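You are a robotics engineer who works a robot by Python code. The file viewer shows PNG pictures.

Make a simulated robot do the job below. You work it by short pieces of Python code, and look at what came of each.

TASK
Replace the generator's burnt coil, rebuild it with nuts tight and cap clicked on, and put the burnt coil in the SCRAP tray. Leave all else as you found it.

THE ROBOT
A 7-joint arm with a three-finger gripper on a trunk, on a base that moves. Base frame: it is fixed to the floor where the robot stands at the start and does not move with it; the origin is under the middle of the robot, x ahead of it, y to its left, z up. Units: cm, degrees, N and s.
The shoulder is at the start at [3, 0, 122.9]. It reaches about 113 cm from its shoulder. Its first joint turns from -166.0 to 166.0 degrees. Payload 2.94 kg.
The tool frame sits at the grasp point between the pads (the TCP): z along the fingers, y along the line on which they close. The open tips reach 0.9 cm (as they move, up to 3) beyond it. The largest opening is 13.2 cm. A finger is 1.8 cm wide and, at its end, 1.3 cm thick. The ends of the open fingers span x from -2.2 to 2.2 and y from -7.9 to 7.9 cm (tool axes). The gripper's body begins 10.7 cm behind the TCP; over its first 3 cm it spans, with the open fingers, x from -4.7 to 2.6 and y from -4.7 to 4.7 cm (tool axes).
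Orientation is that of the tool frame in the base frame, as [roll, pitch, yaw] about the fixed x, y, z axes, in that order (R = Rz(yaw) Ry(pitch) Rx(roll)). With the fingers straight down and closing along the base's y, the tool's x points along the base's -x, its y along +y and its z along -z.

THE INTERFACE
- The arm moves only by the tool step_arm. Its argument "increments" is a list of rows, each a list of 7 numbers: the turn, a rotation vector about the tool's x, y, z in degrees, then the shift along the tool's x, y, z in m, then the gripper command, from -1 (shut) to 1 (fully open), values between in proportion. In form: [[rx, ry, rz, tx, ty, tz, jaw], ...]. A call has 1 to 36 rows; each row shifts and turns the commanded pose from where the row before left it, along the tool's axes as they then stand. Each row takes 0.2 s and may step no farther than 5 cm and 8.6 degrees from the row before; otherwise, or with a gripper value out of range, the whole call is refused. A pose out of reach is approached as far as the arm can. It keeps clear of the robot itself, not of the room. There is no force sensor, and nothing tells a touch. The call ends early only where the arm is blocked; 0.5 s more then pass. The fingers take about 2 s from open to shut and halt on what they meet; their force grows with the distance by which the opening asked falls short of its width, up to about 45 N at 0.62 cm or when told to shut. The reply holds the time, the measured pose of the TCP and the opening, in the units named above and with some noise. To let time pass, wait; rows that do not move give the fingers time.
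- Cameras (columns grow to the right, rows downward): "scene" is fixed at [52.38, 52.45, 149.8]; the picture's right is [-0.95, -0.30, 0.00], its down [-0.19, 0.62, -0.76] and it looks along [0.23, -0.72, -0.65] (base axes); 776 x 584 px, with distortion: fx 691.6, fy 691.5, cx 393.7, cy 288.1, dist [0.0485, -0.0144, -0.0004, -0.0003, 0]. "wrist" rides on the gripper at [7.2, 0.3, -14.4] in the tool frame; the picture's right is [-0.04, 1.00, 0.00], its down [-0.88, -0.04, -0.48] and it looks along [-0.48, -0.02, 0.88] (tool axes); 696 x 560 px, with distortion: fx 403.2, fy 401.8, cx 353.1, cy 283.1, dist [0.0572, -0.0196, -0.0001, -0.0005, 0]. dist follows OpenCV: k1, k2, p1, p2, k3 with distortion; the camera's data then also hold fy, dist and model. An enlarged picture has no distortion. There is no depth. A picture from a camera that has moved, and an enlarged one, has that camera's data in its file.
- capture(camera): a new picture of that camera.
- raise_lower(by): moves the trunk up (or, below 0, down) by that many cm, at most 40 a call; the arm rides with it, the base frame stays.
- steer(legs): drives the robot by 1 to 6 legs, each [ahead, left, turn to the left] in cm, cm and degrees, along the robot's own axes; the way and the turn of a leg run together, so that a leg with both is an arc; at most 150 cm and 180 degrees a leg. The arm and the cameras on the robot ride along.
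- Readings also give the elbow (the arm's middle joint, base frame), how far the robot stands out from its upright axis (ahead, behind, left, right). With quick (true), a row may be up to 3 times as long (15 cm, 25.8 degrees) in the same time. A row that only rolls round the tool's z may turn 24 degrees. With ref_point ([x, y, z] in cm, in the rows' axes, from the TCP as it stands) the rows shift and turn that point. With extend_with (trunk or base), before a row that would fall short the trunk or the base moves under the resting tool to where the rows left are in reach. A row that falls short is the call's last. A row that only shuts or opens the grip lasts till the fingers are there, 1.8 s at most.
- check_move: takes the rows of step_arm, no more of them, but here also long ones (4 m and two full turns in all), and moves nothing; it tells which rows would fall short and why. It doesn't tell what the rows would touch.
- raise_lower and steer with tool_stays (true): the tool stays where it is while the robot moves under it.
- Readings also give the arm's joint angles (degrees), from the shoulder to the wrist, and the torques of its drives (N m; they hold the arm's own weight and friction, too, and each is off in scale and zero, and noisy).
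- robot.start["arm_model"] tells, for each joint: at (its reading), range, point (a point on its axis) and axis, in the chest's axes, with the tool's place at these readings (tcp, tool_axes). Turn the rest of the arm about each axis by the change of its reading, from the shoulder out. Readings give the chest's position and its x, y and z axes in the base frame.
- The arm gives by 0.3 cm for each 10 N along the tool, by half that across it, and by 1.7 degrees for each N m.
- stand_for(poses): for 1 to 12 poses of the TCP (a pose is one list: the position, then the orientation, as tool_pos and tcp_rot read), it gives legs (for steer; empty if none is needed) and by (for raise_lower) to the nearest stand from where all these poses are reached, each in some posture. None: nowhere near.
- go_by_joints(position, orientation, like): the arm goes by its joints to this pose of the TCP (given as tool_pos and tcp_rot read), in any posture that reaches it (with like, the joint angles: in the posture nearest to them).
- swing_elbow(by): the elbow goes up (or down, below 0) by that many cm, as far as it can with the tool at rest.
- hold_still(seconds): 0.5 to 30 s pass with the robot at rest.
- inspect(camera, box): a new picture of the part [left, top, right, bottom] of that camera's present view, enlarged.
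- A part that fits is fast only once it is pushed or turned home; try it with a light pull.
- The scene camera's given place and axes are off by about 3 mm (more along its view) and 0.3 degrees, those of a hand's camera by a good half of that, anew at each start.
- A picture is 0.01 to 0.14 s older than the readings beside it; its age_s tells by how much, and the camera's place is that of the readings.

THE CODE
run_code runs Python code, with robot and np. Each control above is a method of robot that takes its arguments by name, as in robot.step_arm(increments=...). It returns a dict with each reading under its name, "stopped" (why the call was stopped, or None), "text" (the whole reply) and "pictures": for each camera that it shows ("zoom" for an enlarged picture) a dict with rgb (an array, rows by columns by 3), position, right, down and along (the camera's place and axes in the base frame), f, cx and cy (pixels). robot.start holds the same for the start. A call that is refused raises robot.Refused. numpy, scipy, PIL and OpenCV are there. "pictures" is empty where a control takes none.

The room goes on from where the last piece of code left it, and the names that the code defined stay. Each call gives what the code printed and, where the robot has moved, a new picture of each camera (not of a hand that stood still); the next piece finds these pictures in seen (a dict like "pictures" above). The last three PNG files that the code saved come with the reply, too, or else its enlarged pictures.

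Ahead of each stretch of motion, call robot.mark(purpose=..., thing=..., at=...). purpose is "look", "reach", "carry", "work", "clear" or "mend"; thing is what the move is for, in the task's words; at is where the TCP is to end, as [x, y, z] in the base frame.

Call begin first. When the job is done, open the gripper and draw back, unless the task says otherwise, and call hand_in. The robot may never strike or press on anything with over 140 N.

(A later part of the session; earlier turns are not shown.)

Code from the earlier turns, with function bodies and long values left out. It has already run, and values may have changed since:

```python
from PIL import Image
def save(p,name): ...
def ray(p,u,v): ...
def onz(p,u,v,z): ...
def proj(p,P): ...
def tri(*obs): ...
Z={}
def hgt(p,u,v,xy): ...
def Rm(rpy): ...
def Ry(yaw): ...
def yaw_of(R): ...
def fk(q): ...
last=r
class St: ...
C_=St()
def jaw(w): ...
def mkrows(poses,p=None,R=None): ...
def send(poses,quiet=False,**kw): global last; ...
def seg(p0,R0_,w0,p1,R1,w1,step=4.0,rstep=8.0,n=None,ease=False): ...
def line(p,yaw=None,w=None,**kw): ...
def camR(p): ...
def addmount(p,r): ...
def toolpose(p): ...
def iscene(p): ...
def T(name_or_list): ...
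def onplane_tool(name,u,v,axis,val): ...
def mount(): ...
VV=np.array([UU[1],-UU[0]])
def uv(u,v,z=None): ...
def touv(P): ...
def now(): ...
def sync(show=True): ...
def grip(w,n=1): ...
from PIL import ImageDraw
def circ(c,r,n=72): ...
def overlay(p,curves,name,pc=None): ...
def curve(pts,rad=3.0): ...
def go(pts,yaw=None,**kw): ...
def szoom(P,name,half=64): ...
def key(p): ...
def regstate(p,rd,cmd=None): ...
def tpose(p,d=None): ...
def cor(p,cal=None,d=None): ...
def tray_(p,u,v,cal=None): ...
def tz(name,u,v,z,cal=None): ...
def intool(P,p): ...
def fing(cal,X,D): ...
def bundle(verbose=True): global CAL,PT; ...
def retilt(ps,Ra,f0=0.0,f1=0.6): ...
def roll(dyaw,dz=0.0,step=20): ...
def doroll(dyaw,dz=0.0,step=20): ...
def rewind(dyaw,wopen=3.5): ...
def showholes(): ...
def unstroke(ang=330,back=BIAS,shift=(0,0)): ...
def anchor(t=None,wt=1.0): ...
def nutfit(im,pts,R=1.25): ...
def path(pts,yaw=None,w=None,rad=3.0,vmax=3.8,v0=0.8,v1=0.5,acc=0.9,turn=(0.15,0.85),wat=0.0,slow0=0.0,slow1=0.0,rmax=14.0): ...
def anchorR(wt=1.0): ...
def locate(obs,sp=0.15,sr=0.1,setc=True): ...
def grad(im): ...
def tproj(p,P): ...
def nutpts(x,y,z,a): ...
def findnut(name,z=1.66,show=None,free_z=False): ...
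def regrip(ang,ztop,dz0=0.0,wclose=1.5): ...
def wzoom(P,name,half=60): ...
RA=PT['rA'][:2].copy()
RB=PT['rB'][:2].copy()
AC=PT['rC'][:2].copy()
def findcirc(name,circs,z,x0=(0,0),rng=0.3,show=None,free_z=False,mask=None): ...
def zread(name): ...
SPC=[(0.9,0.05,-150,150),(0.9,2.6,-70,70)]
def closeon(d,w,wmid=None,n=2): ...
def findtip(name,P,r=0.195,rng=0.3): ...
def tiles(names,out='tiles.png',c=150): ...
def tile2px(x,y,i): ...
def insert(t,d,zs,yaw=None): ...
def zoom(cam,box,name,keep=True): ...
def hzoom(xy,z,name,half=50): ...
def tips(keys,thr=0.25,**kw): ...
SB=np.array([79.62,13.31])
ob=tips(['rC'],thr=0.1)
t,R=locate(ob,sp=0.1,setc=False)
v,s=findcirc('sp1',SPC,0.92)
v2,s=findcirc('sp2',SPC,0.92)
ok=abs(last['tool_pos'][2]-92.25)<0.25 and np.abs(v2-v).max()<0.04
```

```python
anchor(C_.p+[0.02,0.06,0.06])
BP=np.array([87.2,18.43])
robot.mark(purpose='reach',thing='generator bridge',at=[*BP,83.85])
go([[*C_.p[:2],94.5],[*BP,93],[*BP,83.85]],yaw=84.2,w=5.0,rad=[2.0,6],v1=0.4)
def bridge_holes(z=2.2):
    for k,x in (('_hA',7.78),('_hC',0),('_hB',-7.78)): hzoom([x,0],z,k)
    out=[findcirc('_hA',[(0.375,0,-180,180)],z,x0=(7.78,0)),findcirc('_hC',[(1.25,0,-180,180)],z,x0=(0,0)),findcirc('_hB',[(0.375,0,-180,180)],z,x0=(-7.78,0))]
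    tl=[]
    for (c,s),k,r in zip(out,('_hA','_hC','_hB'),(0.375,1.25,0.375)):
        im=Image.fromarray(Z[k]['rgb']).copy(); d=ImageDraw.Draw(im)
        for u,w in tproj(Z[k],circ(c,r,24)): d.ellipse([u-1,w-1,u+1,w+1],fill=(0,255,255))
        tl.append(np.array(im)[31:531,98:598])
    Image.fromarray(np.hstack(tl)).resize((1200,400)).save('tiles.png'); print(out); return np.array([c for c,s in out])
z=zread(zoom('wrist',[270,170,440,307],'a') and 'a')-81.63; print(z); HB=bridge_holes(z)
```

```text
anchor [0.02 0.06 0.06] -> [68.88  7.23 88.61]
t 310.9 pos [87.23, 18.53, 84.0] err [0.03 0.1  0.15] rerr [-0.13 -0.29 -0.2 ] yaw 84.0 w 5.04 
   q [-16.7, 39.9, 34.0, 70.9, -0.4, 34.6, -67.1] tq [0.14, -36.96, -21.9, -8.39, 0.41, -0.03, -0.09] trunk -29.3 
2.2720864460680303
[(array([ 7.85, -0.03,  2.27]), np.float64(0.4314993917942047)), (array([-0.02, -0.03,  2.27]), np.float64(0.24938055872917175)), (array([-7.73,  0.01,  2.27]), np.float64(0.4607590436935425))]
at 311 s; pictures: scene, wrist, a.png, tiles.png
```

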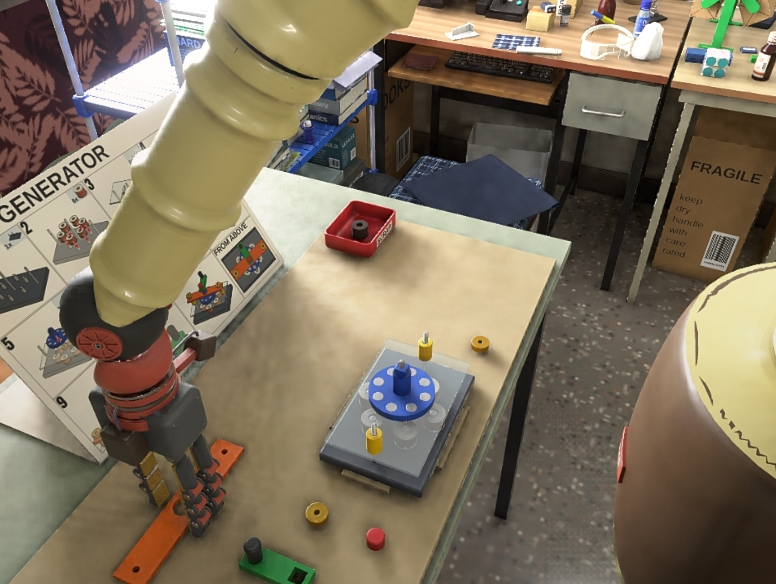

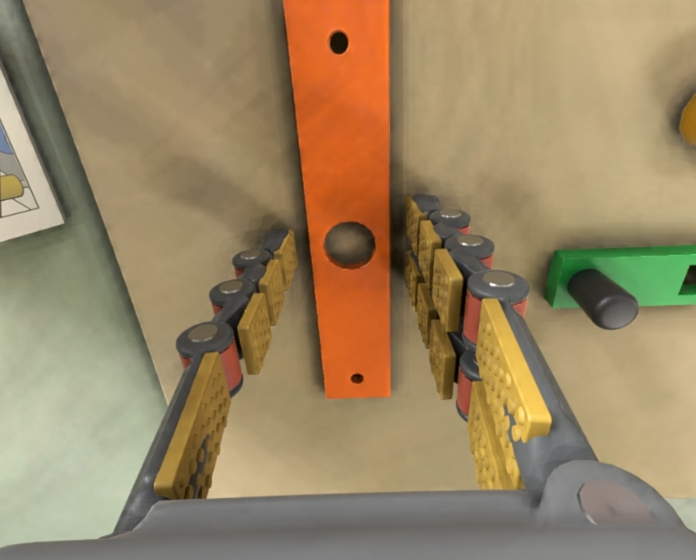

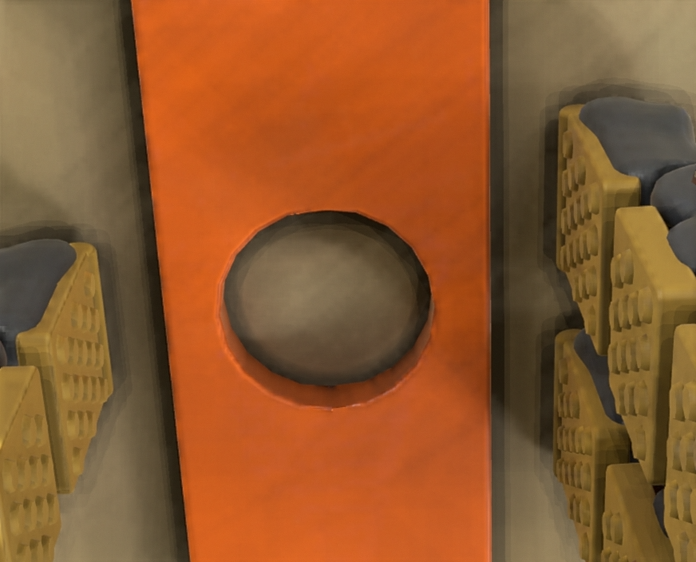

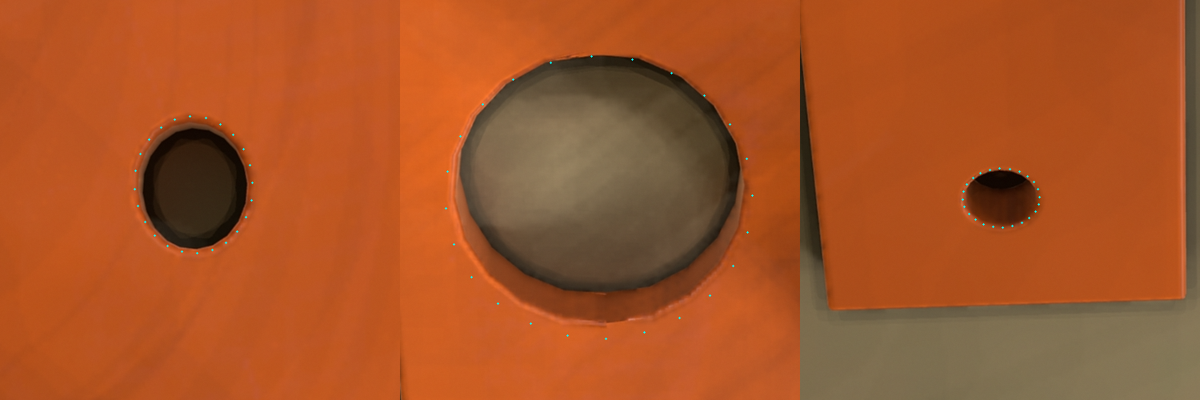

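```python
closeon([0.04,-0.01,0.07],3.0,4.2)
robot.mark(purpose='carry',thing='generator bridge',at=[*AC,90.45])
anchor(C_.p+[0.02,0.05,0.08])
go([[*BP,96.6],[*AC,96.6],[*AC,94.0]],rad=[7,1.2],v0=0.5,v1=0.4)
def bridge_holes(z=2.2):
    for k,x in (('_hA',7.78),('_hC',0),('_hB',-7.78)): hzoom([x,0],z,k)
    out=[findcirc('_hA',[(0.36,0,-180,180)],z,x0=(7.78,0),rng=0.2),findcirc('_hC',[(1.18,0,-180,180)],z,x0=(0,0),rng=0.2),findcirc('_hB',[(0.37,0,-180,180)],z,x0=(-7.78,0),rng=0.2)]
    tl=[]
    for (c,s),k,r in zip(out,('_hA','_hC','_hB'),(0.36,1.18,0.37)):
        im=Image.fromarray(Z[k]['rgb']).copy(); d=ImageDraw.Draw(im)
        for u,w in tproj(Z[k],circ(c,r,24)): d.ellipse([u-1,w-1,u+1,w+1],fill=(0,255,255))
        tl.append(np.array(im)[31:531,98:598])
    Image.fromarray(np.hstack(tl)).resize((1200,400)).save('tiles.png'); print(out); return np.array([c for c,s in out])
HB=bridge_holes(2.2)
ob=tips(['rA','rC'],thr=0.1); t,R=locate(ob,setc=False)
Pn=np.array([intool([*PT[k][:2],t[2]-2.8],Z['_hA']) for k in ('rA','rC','rB')]); print(Pn-HB); szoom([*RB,89],'b',45);
```

```text
t 312.5 pos [87.24, 18.5, 83.95] err [0.03 0.11 0.17] rerr [-0.11 -0.09  0.3 ] yaw 84.5 w 3.63 
   q [-16.6, 40.2, 33.8, 70.7, -0.2, 34.9, -67.8] tq [0.01, -34.64, -20.95, -8.2, 0.22, 0.13, -0.1] trunk -29.3 
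anchor [0.02 0.05 0.08] -> [87.22 18.48 83.86]
t 316.0 pos [67.87, -0.54, 94.03] err [-0.12 -0.02  0.03] rerr [-0.21 -0.08  0.2 ] yaw 84.4 w 3.63 
   q [0.7, 5.3, 43.7, 106.7, -0.4, 24.0, -84.9] tq [-0.69, -22.37, -18.23, -6.33, 0.38, 0.0, -0.16] trunk -29.3 
[(array([ 7.83, -0.04,  2.2 ]), np.float64(0.46747416257858276)), (array([0.04, 0.  , 2.2 ]), np.float64(0.48044031858444214)), (array([-7.73, -0.04,  2.2 ]), np.float64(0.48344704508781433))]
rA px 343.2 283.8 score 0.19 
rC px 347.6 282.8 score 0.16 
located [67.88 -0.62 94.02] uv [-0.08 -0.1  94.02] yaw 84.34 tilt [ 0.07 -0.27] | vs readings [ 0.04  0.05 -0.  ] vs cmd [-0.11 -0.1   0.02] res [ 1.4 -0.  -1.6  0.1] sd [0.01 0.01 0.05]
[[-0.19  0.    0.63]
 [-0.17 -0.1   0.6 ]
 [-0.19 -0.1   0.56]]
at 316 s; pictures: scene, wrist, tiles.png, tips.png, b.png
```

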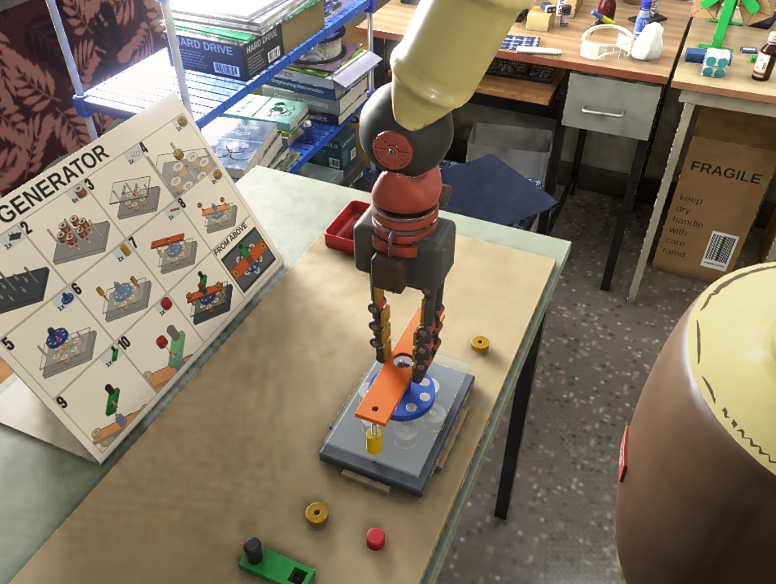

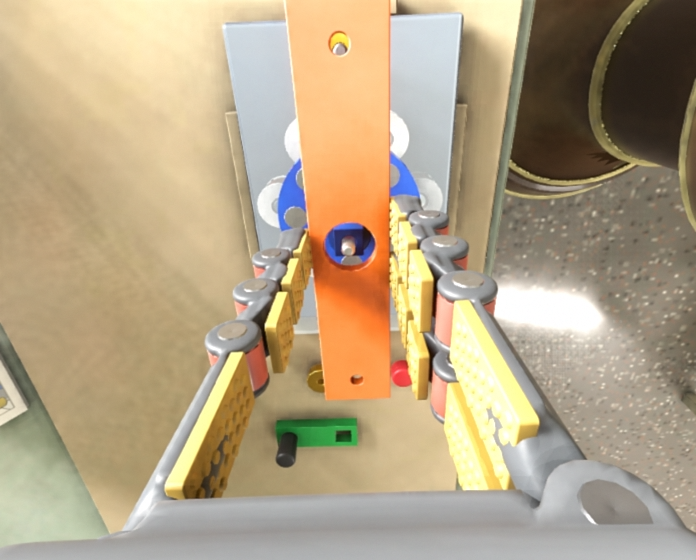

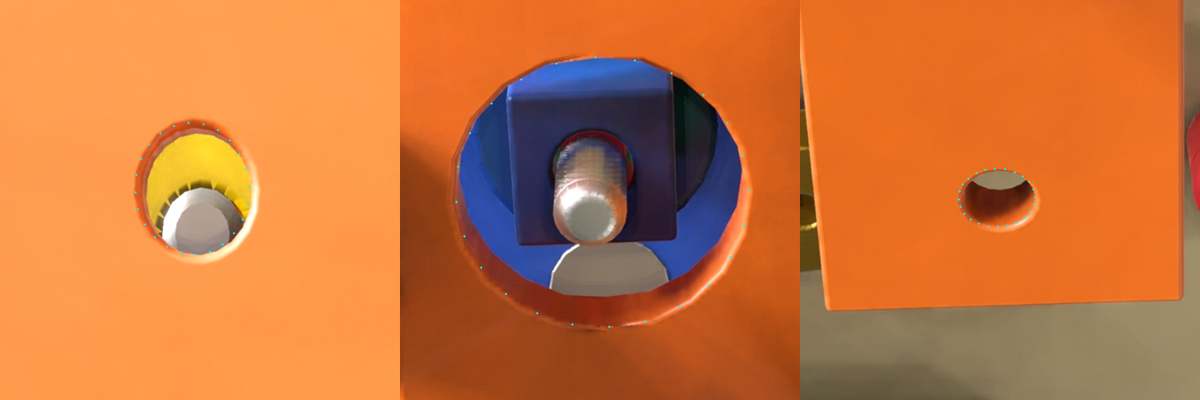

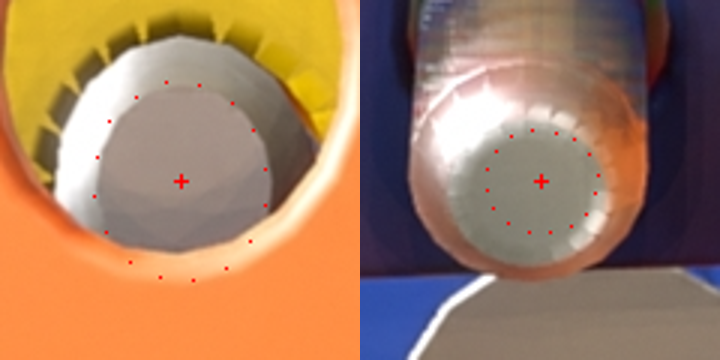

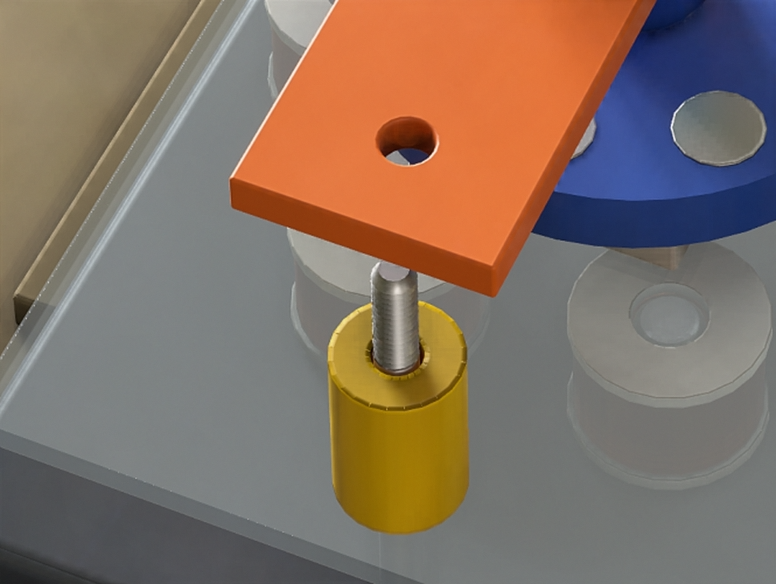

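```python
def t2p(x,y,i): return 98+(x-400*i)*1.25, 31+y*1.25
HB=np.array([tz(n,*t2p(x,y,i),2.2) for n,(x,y,i) in dict(_hA=(197,191,0),_hC=(601,192,1),_hB=(1000,200,2)).items()]); print(HB)
ob=[(ob[0][0],344,284.8,ob[0][3]),(ob[1][0],344.3,285.7,ob[1][3])]; t,R=locate(ob,setc=False)
Pn=np.array([intool([*PT[k][:2],t[2]-2.8],Z['_hA']) for k in ('rA','rC','rB')]); print(Pn-HB)
q=cor(Z['b']); print('rB px',proj(q,PT['rB']),'seen',onz(q,394,271,PT['rB'][2]),PT['rB'],'hole B',onz(q,407,142,t[2]-2.2), 'pred',t+R@HB[2])
```

```text
[[ 7.82 -0.01  2.2 ]
 [ 0.08 -0.    2.2 ]
 [-7.76 -0.    2.2 ]]
located [67.86 -0.63 93.99] uv [-0.09 -0.11 93.99] yaw 84.40 tilt [ 0.08 -0.27] | vs readings [ 0.02  0.04 -0.03] vs cmd [-0.12 -0.11 -0.01] res [ 0.7  0.  -0.9 -0. ] sd [0.01 0.01 0.05]
[[-0.18 -0.03  0.63]
 [-0.21 -0.1   0.6 ]
 [-0.17 -0.15  0.56]]
rB px [391.46 268.5 ] seen [68.75  7.26 89.45] [68.8   7.24 89.45] hole B [68.6   7.06 91.79] pred [68.63  7.08 91.75]
at 316 s; pictures: none, as the robot has not moved
```

```python
insert(t,[-0.175,-0.08],[93.95,93.8,93.5,93.2],yaw=83.87)
bridge_holes(2.2)
ob=tips(['rA','rC'],thr=0.05); t,R=locate(ob,setc=False)
Pn=np.array([intool([*PT[k][:2],t[2]-2.8],Z['_hA']) for k in ('rA','rC','rB')]); print(Pn-HB); szoom([*RB,89],'b',45);
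```

```text
t 317.0 pos [68.04, -0.42, 93.24] err [0.08 0.04 0.04] rerr [-0.3   0.03  0.23] yaw 84.1 w 3.63 
   q [0.3, 6.3, 44.1, 106.0, -0.6, 23.2, -83.9] tq [-0.82, -23.49, -18.78, -6.36, 0.21, 0.02, -0.03] trunk -29.3 
[(array([ 7.83, -0.05,  2.2 ]), np.float64(0.4910203218460083)), (array([ 0.05, -0.02,  2.2 ]), np.float64(0.47372353076934814)), (array([-7.73, -0.03,  2.2 ]), np.float64(0.4841071367263794))]
rA px 346.8 259.8 score 0.46 
rC px 351.0 271.2 score 0.21 
located [68.   -0.4  93.17] uv [ 0.14  0.01 93.17] yaw 83.94 tilt [-0.01 -0.33] | vs readings [-0.02  0.1  -0.01] vs cmd [ 0.04  0.05 -0.03] res [ 0.5  0.  -0.5  0. ] sd [0.01 0.01 0.05]
[[0.05 0.02 0.64]
 [0.02 0.01 0.6 ]
 [0.06 0.02 0.56]]
at 317 s; pictures: scene, wrist, tiles.png, tips.png, b.png
```

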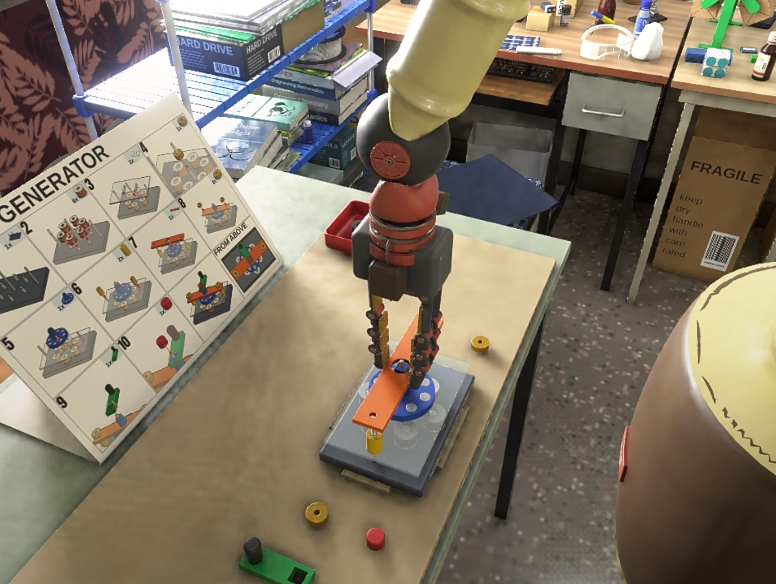

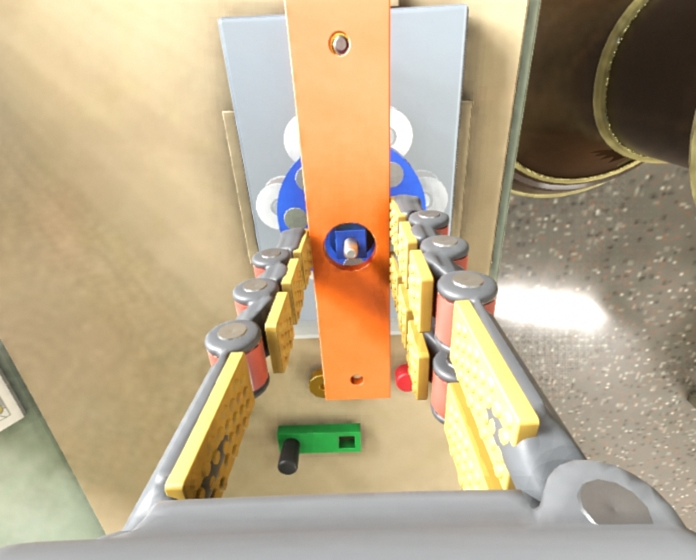

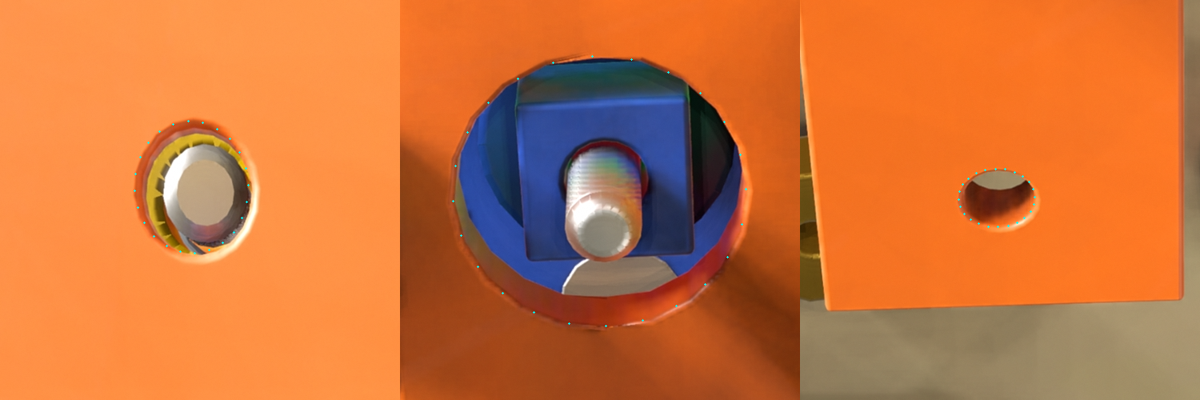

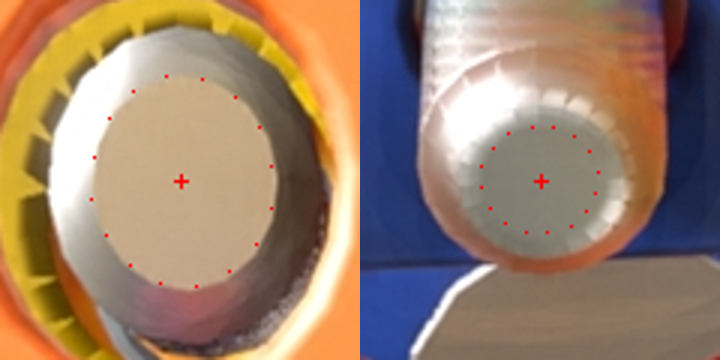

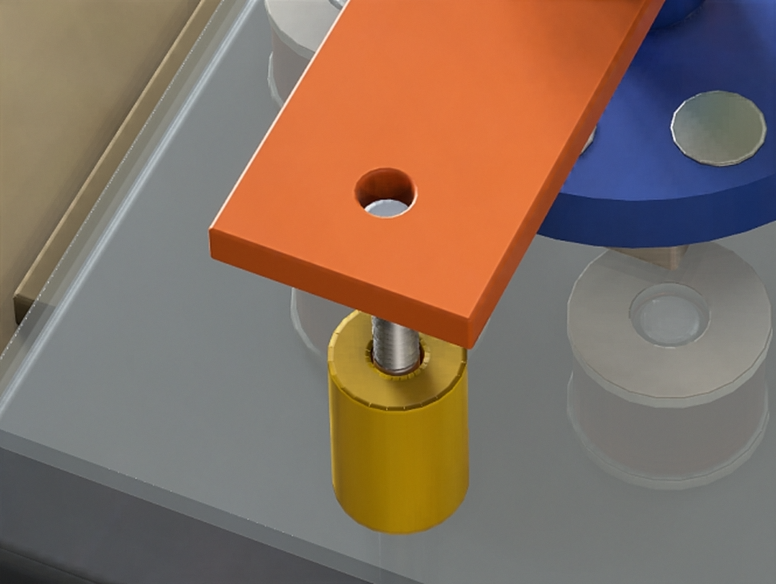

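```python
insert(t,[0.035,0.035],[93.1,92.95,92.8,92.6,92.4,92.2,92.0,91.75])
bridge_holes(2.2); szoom([*RB,89],'b',45);
```

```text
t 318.9 pos [68.08, -0.39, 91.71] err [ 0.11  0.05 -0.04] rerr [-0.21 -0.08  0.23] yaw 84.1 w 3.63 
   q [0.5, 7.8, 45.0, 105.3, -0.5, 21.7, -84.0] tq [-0.14, -23.68, -18.27, -5.88, 0.18, -0.02, -0.03] trunk -29.3 
[(array([ 7.83, -0.05,  2.2 ]), np.float64(0.48465707898139954)), (array([ 0.04, -0.02,  2.2 ]), np.float64(0.4154631197452545)), (array([-7.73, -0.03,  2.2 ]), np.float64(0.4860011637210846))]
at 319 s; pictures: scene, wrist, tiles.png, b.png
```

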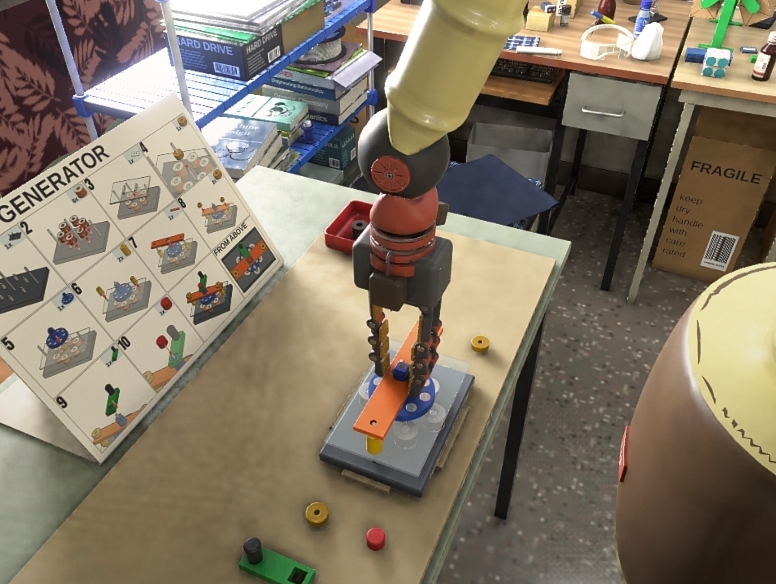

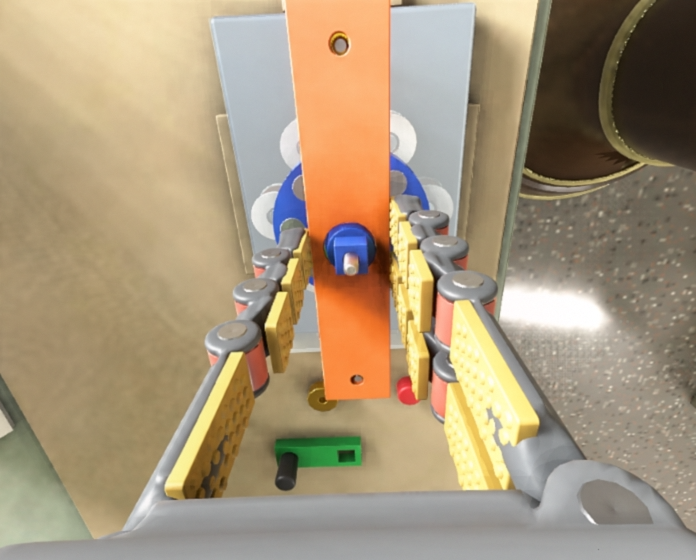

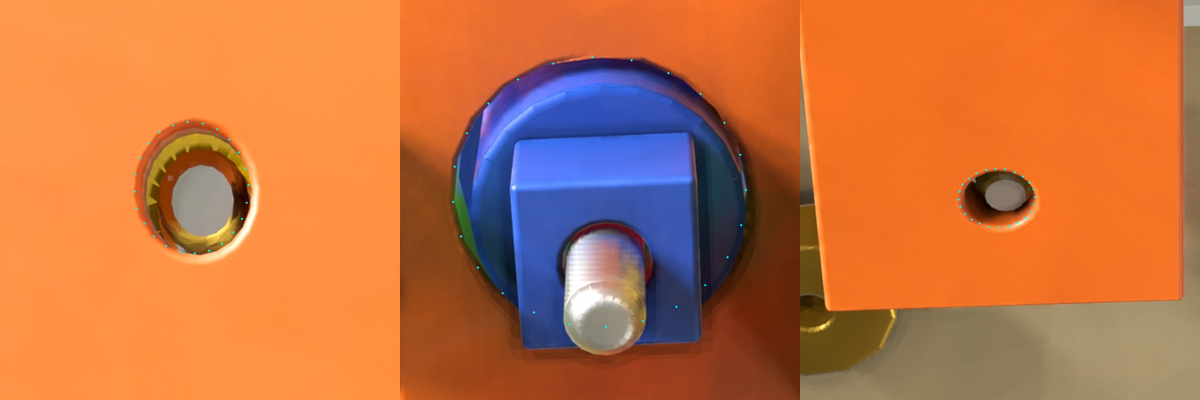

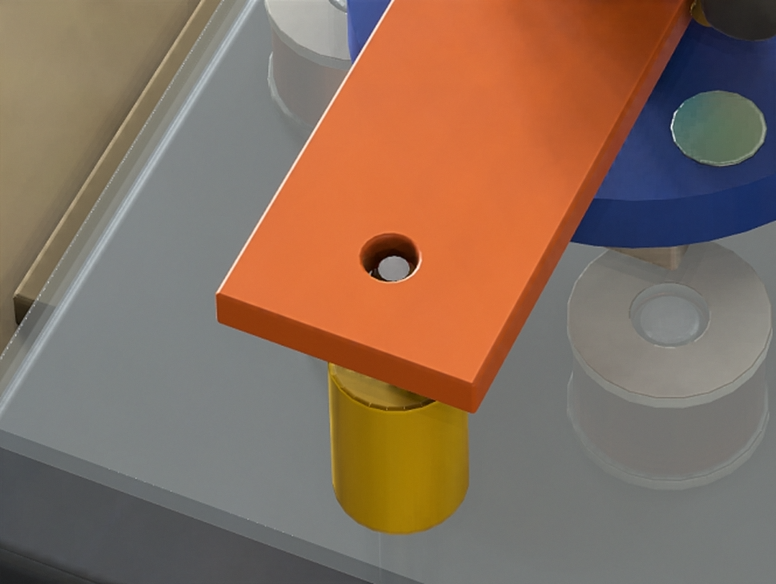

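```python
insert(C_.p,[0,0.03],[91.3,90.9,90.6,90.44])
robot.mark(purpose='clear',thing='generator bridge',at=list(C_.p))
grip(4.8)
ob=tips(['rA','rC','rB'],thr=0.3); t,R=locate(ob,setc=False); anchor(t,0.7)
NA=np.array([61.33,-15.9])
robot.mark(purpose='reach',thing='right nut',at=[*NA,84.05])
go([[*C_.p[:2],96.5],[*NA,95],[*NA,84.03]],yaw=117.9,w=4.0,wat=0.3,rad=[1.8,5],v1=0.4,turn=(0.25,0.8))
zoom('wrist',[280,170,420,283],'no'); z=zread('no')-82.35; print(z,findnut('no',z=z,show='a.png'),findnut('no',free_z=True)); szoom(uv(0,0,88),'sg',75);
```

```text
t 320.0 pos [68.07, -0.43, 90.58] err [0.13 0.   0.14] rerr [-0.3   0.03  0.13] yaw 84.0 w 3.63 
   q [0.4, 9.1, 45.8, 104.6, -0.6, 20.3, -83.9] tq [-0.33, -21.91, -17.91, -6.08, 0.16, -0.08, -0.04] trunk -29.3 
t 320.8 pos [68.04, -0.47, 90.54] err [ 0.1  -0.04  0.1 ] rerr [-0.2   0.02  0.23] yaw 84.1 w 4.8 
   q [0.5, 9.1, 45.8, 104.6, -0.4, 20.3, -84.2] tq [-0.57, -23.65, -18.09, -5.69, 0.24, 0.01, -0.01] trunk -29.3 
rA px 330.1 257.1 score 0.49 
rC px 334.0 282.7 score 0.16 DROPPED
rB px 342.3 279.5 score 0.39 
located [67.9  -0.48 90.5 ] uv [ 0.06 -0.09 90.5 ] yaw 83.93 tilt [ 0.02 -0.2 ] | vs readings [-0.13  0.03  0.06] vs cmd [-0.04 -0.05  0.06] res [ 0.4 -0.1 -0.4  0.1] sd [0.01 0.01 0.03]
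anchor [-0.03 -0.03  0.04] -> [67.91 -0.47 90.48]
t 324.4 pos [61.39, -15.74, 84.1] err [0.06 0.16 0.07] rerr [ 0.18 -0.13 -0.  ] yaw 117.9 w 3.99 
   q [23.6, 13.4, 51.3, 104.0, 1.2, 11.0, -142.9] tq [-0.29, -23.76, -16.34, -3.54, 0.34, -0.07, -0.07] trunk -29.3 
1.6980650153424364 (array([-0.15,  0.07,  1.7 , -0.07]), np.float64(0.4885614216327667)) (array([-0.13,  0.08,  1.65, -0.16]), np.float64(0.48957115411758423))
at 324 s; pictures: scene, wrist, no.png, a.png, sg.png
```

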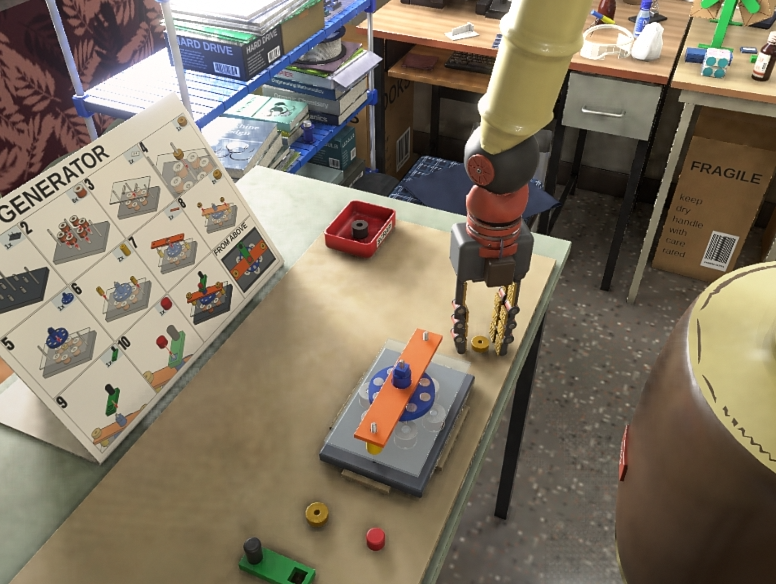

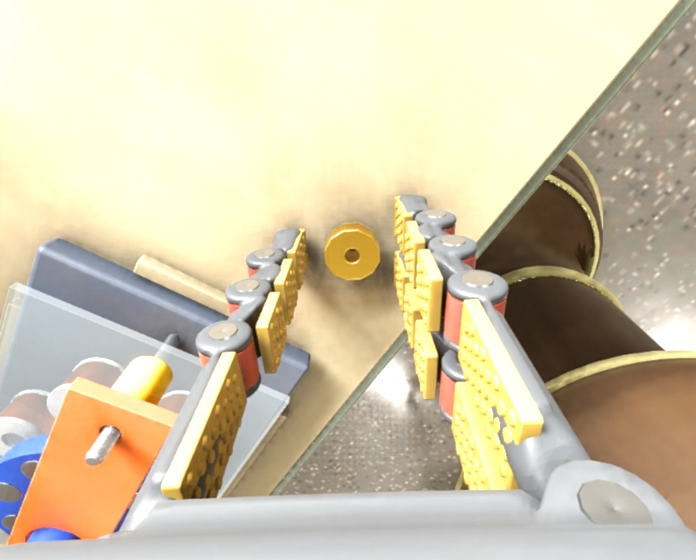

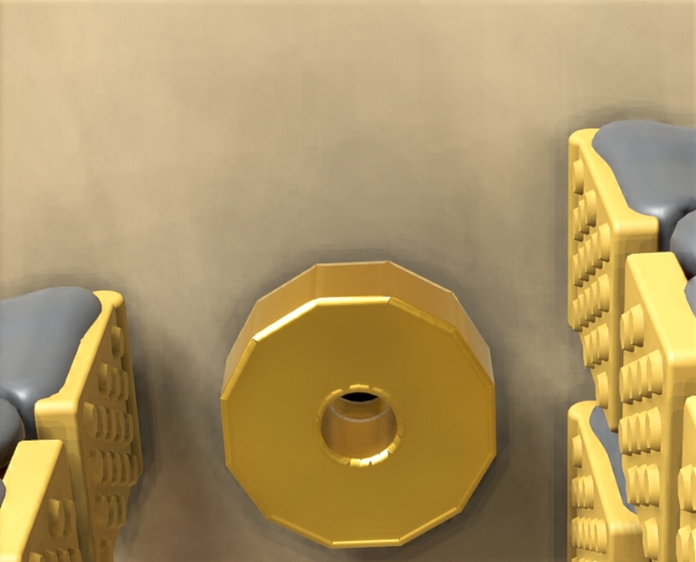

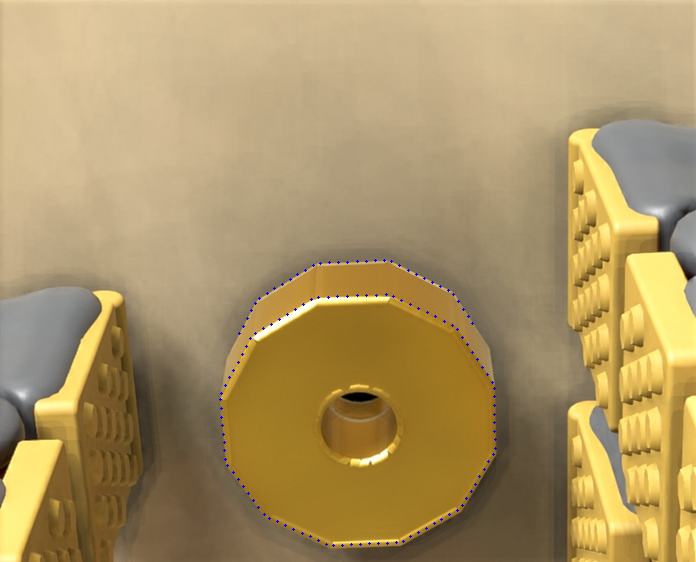

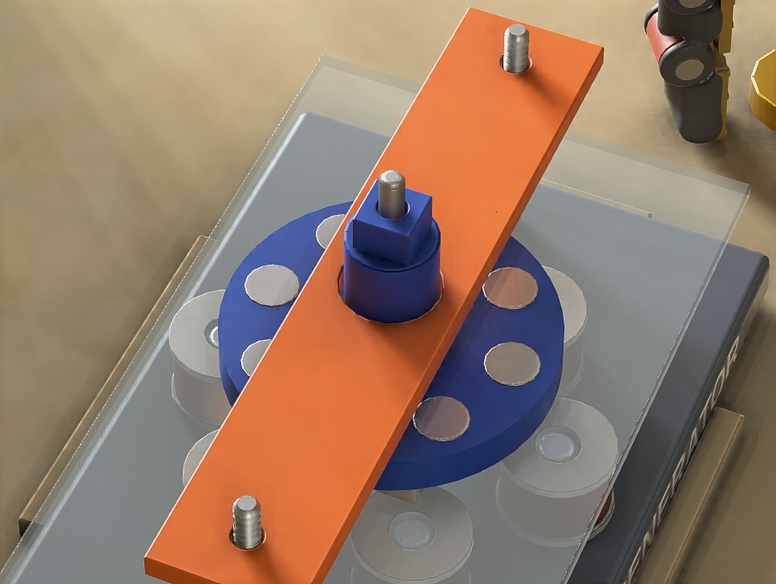

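```python
robot.mark(purpose='reach',thing='right nut',at=[61.3,-15.9,84.0])
r=closeon([-0.13,0.02,0],1.5,3.2)
print('w',r['gripper_width'])
assert 2.1<r['gripper_width']<2.5
p=zoom('wrist',[280,170,420,283],'nA')
print(findnut('nA',free_z=True), findnut('nA',z=1.66,show='fn.png'))
print(PT['rA'],PT['rC'],PT['rB'],RA)
```

```text
t 326.1 pos [61.25, -15.78, 84.12] err [-0.    0.01  0.09] rerr [ 0.22  0.01 -0.  ] yaw 117.9 w 2.31 
   q [23.5, 13.3, 51.3, 104.2, 1.2, 11.1, -142.7] tq [-0.16, -22.93, -17.02, -3.92, 0.29, 0.0, -0.09] trunk -29.3 
w 2.31
(array([-0.04,  0.08,  1.65, -0.49]), np.float64(0.4823756515979767)) (array([-0.04,  0.08,  1.66, -3.01]), np.float64(0.47794610261917114))
[67.17 -8.24 89.43] [67.99 -0.52 91.83] [68.8   7.24 89.45] [67.17 -8.24]
at 326 s; pictures: scene, wrist, nA.png, fn.png
```

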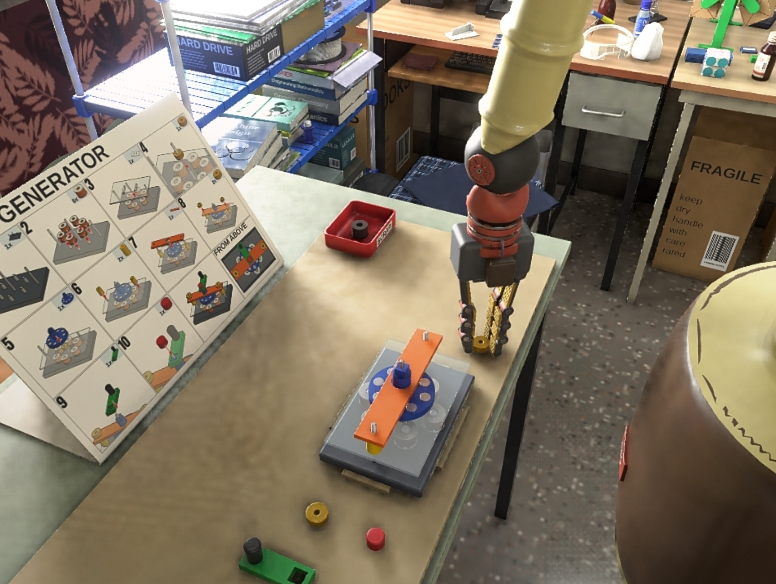

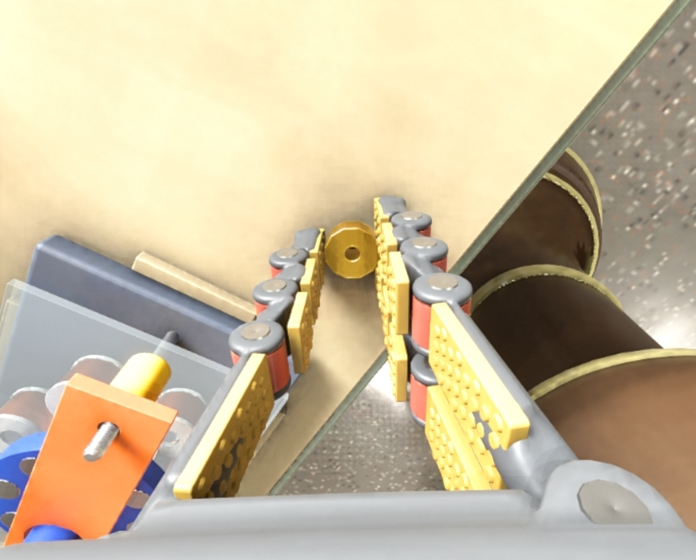

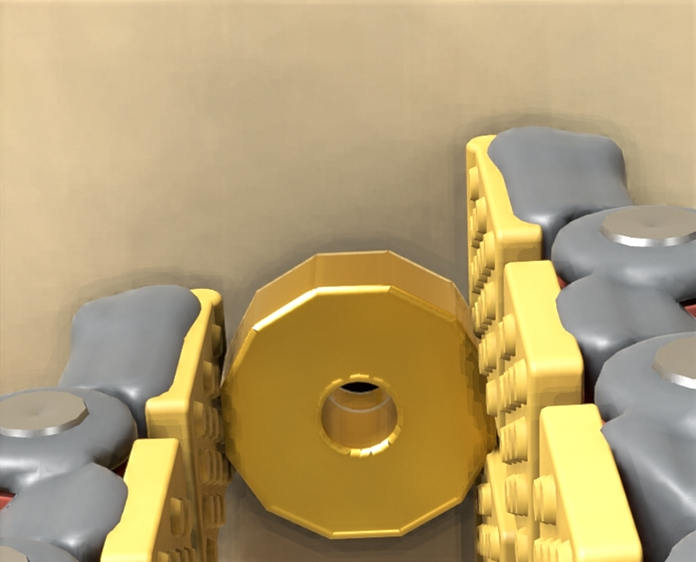

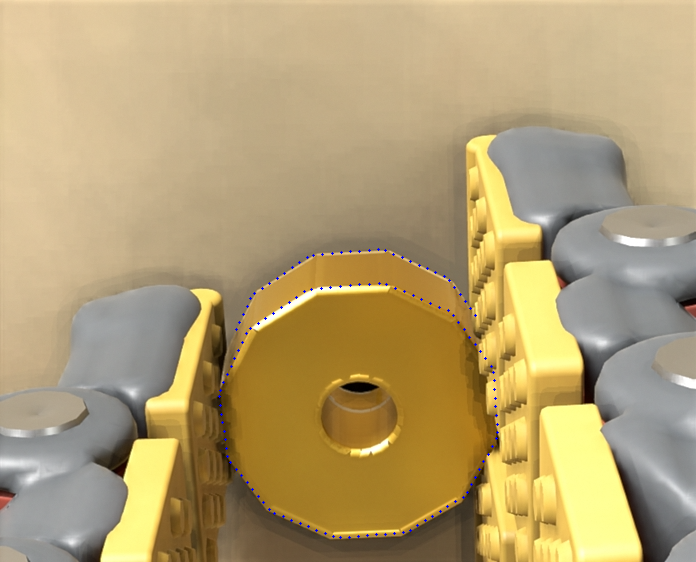

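```python
robot.mark(purpose='carry',thing='right nut',at=[67.17,-8.24,91.6])
p0=C_.p.copy()
r=go([[p0[0],p0[1],93.0],[RA[0]-1.0,RA[1]-1.3,96.6],[RA[0],RA[1],95.6]],yaw=158.8,rad=3.0,turn=(0.2,0.9))
obs=tips(['rA','rC','rB'])
t,R=locate(obs)
p=zoom('wrist',[280,170,420,283],'nA')
print(findnut('nA',free_z=True), findnut('nA',z=1.66))
```

```text
t 329.1 pos [67.22, -8.14, 95.73] err [0.05 0.1  0.13] rerr [ 0.34 -0.24  0.1 ] yaw 158.9 w 2.31 
   q [11.0, 3.9, 42.5, 107.3, 0.7, 25.9, -170.7] tq [0.17, -21.87, -18.66, -7.03, 0.28, 0.09, -0.04] trunk -29.3 
rA px 372.0 238.0 score 0.37 
rC px 360.5 278.0 score 0.24 DROPPED
rB px 366.4 277.7 score 0.45 
located [66.99 -7.84 95.59] uv [-7.36 -0.19 95.59] yaw 158.26 tilt [0.21 0.07] | vs readings [-0.24  0.28 -0.07] vs cmd [-0.18  0.4  -0.01] res [ 1.1  4.6 -1.1 -4.2] sd [0.02 0.02 0.04]
(array([-0.04,  0.08,  1.64,  1.4 ]), np.float64(0.47960755228996277)) (array([-0.04,  0.08,  1.66,  1.43]), np.float64(0.4793323278427124))
at 329 s; pictures: scene, wrist, tips.png, nA.png
```

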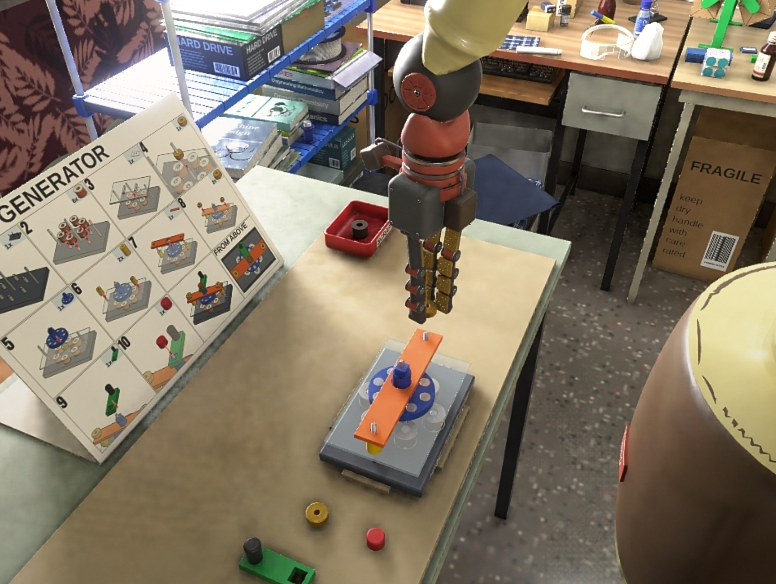

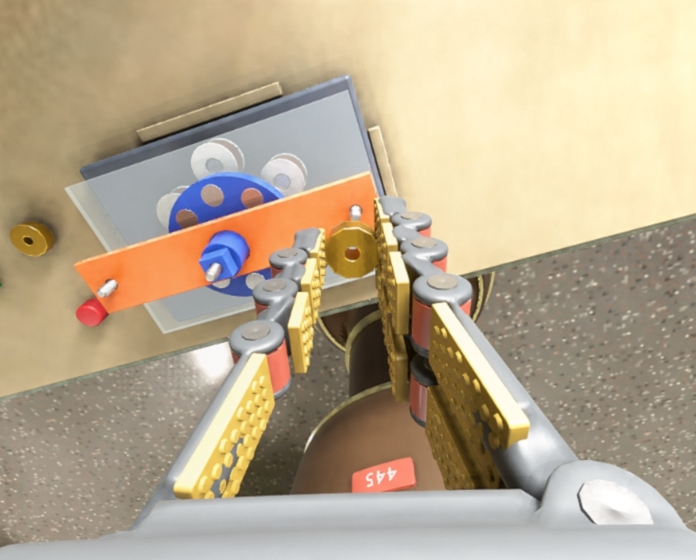

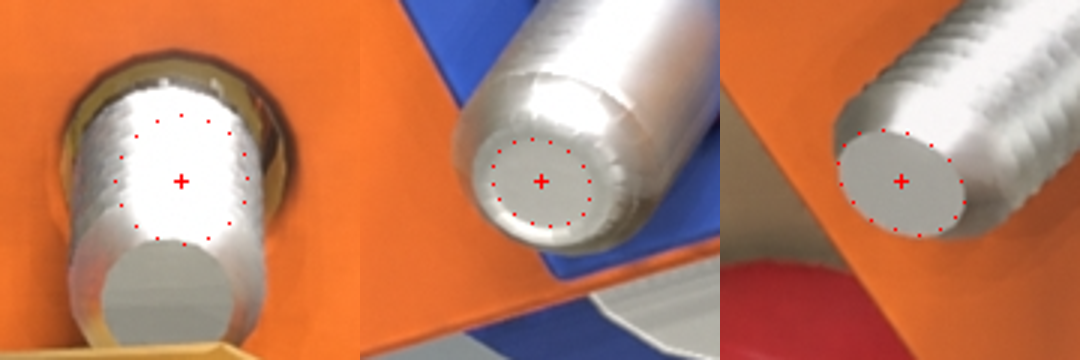

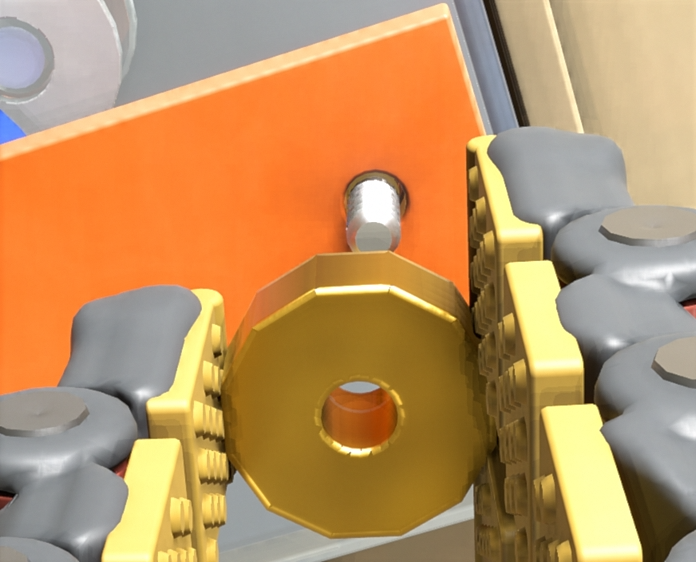

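```python
C_.p=np.array([RA[0],RA[1],95.6]); C_.R=Ry(158.8)
obs=[('trA',367.7,278.0,PT['rA']),('trC',360.3,278.3,PT['rC']),('trB',366.4,277.7,PT['rB'])]
t,R=locate(obs,setc=False)
print('rod tip in tool',R.T@(PT['rA']-t))
print('direct', tz('trA',367.7,278.0,(R.T@(PT['rA']-t))[2]))
```

```text
located [67.25 -8.05 95.65] uv [-7.54  0.09 95.65] yaw 158.85 tilt [0.24 0.33] | vs readings [ 0.02  0.07 -0.  ] vs cmd [0.08 0.18 0.05] res [-0.3  0.6  0.9 -0.6 -0.6  0. ] sd [0.02 0.02 0.04]
rod tip in tool [-0.02  0.24  6.22]
direct [-0.01  0.25  6.22]
at 329 s; pictures: none, as the robot has not moved
```

```python
nb=t+R@np.array([-0.04,0.08,2.6]); d=np.r_[RA-nb[:2],0]; print('corr',d)
C_.p=t.copy()
pxy=t[:2]+d[:2]
r=send([(np.r_[pxy,z],C_.R,C_.w) for z in [94.7,93.7,93.1,92.75,92.5,92.25,92.0]])
p=zoom('wrist',[280,170,420,283],'nA')
print(findnut('nA',free_z=True), findnut('nA',z=1.66))
obs=tips(['rC','rB'],thr=0.2)
t2,R2=locate(obs,setc=False)
szoom(np.r_[RA,89.5],'sA',30)
```

```text
corr [-0.02 -0.14  0.  ]
t 330.7 pos [67.08, -8.32, 92.33] err [-0.14 -0.13  0.33] rerr [-0.35 -0.08  0.1 ] yaw 158.9 w 2.31 
   q [11.0, 7.3, 44.6, 105.6, -0.5, 22.2, -169.5] tq [-0.78, -17.48, -15.26, -5.81, 0.42, -0.86, -0.08] trunk -29.3 
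(array([-0.04,  0.09,  1.65, -0.23]), np.float64(0.4771096408367157)) (array([-0.04,  0.09,  1.66, -0.22]), np.float64(0.47687554359436035))
rC px 350.4 259.6 score 0.38 
rB px 339.0 261.0 score 0.47 
located [67.13 -8.33 92.46] uv [-7.82  0.01 92.46] yaw 158.86 tilt [ 0.13 -0.22] | vs readings [0.06 0.01 0.13] vs cmd [-0.09 -0.13  0.46] res [ 0.3 -0.3 -0.3  0.3] sd [0.03 0.05 0.07]
at 331 s; pictures: scene, wrist, nA.png, tips.png, sA.png
```

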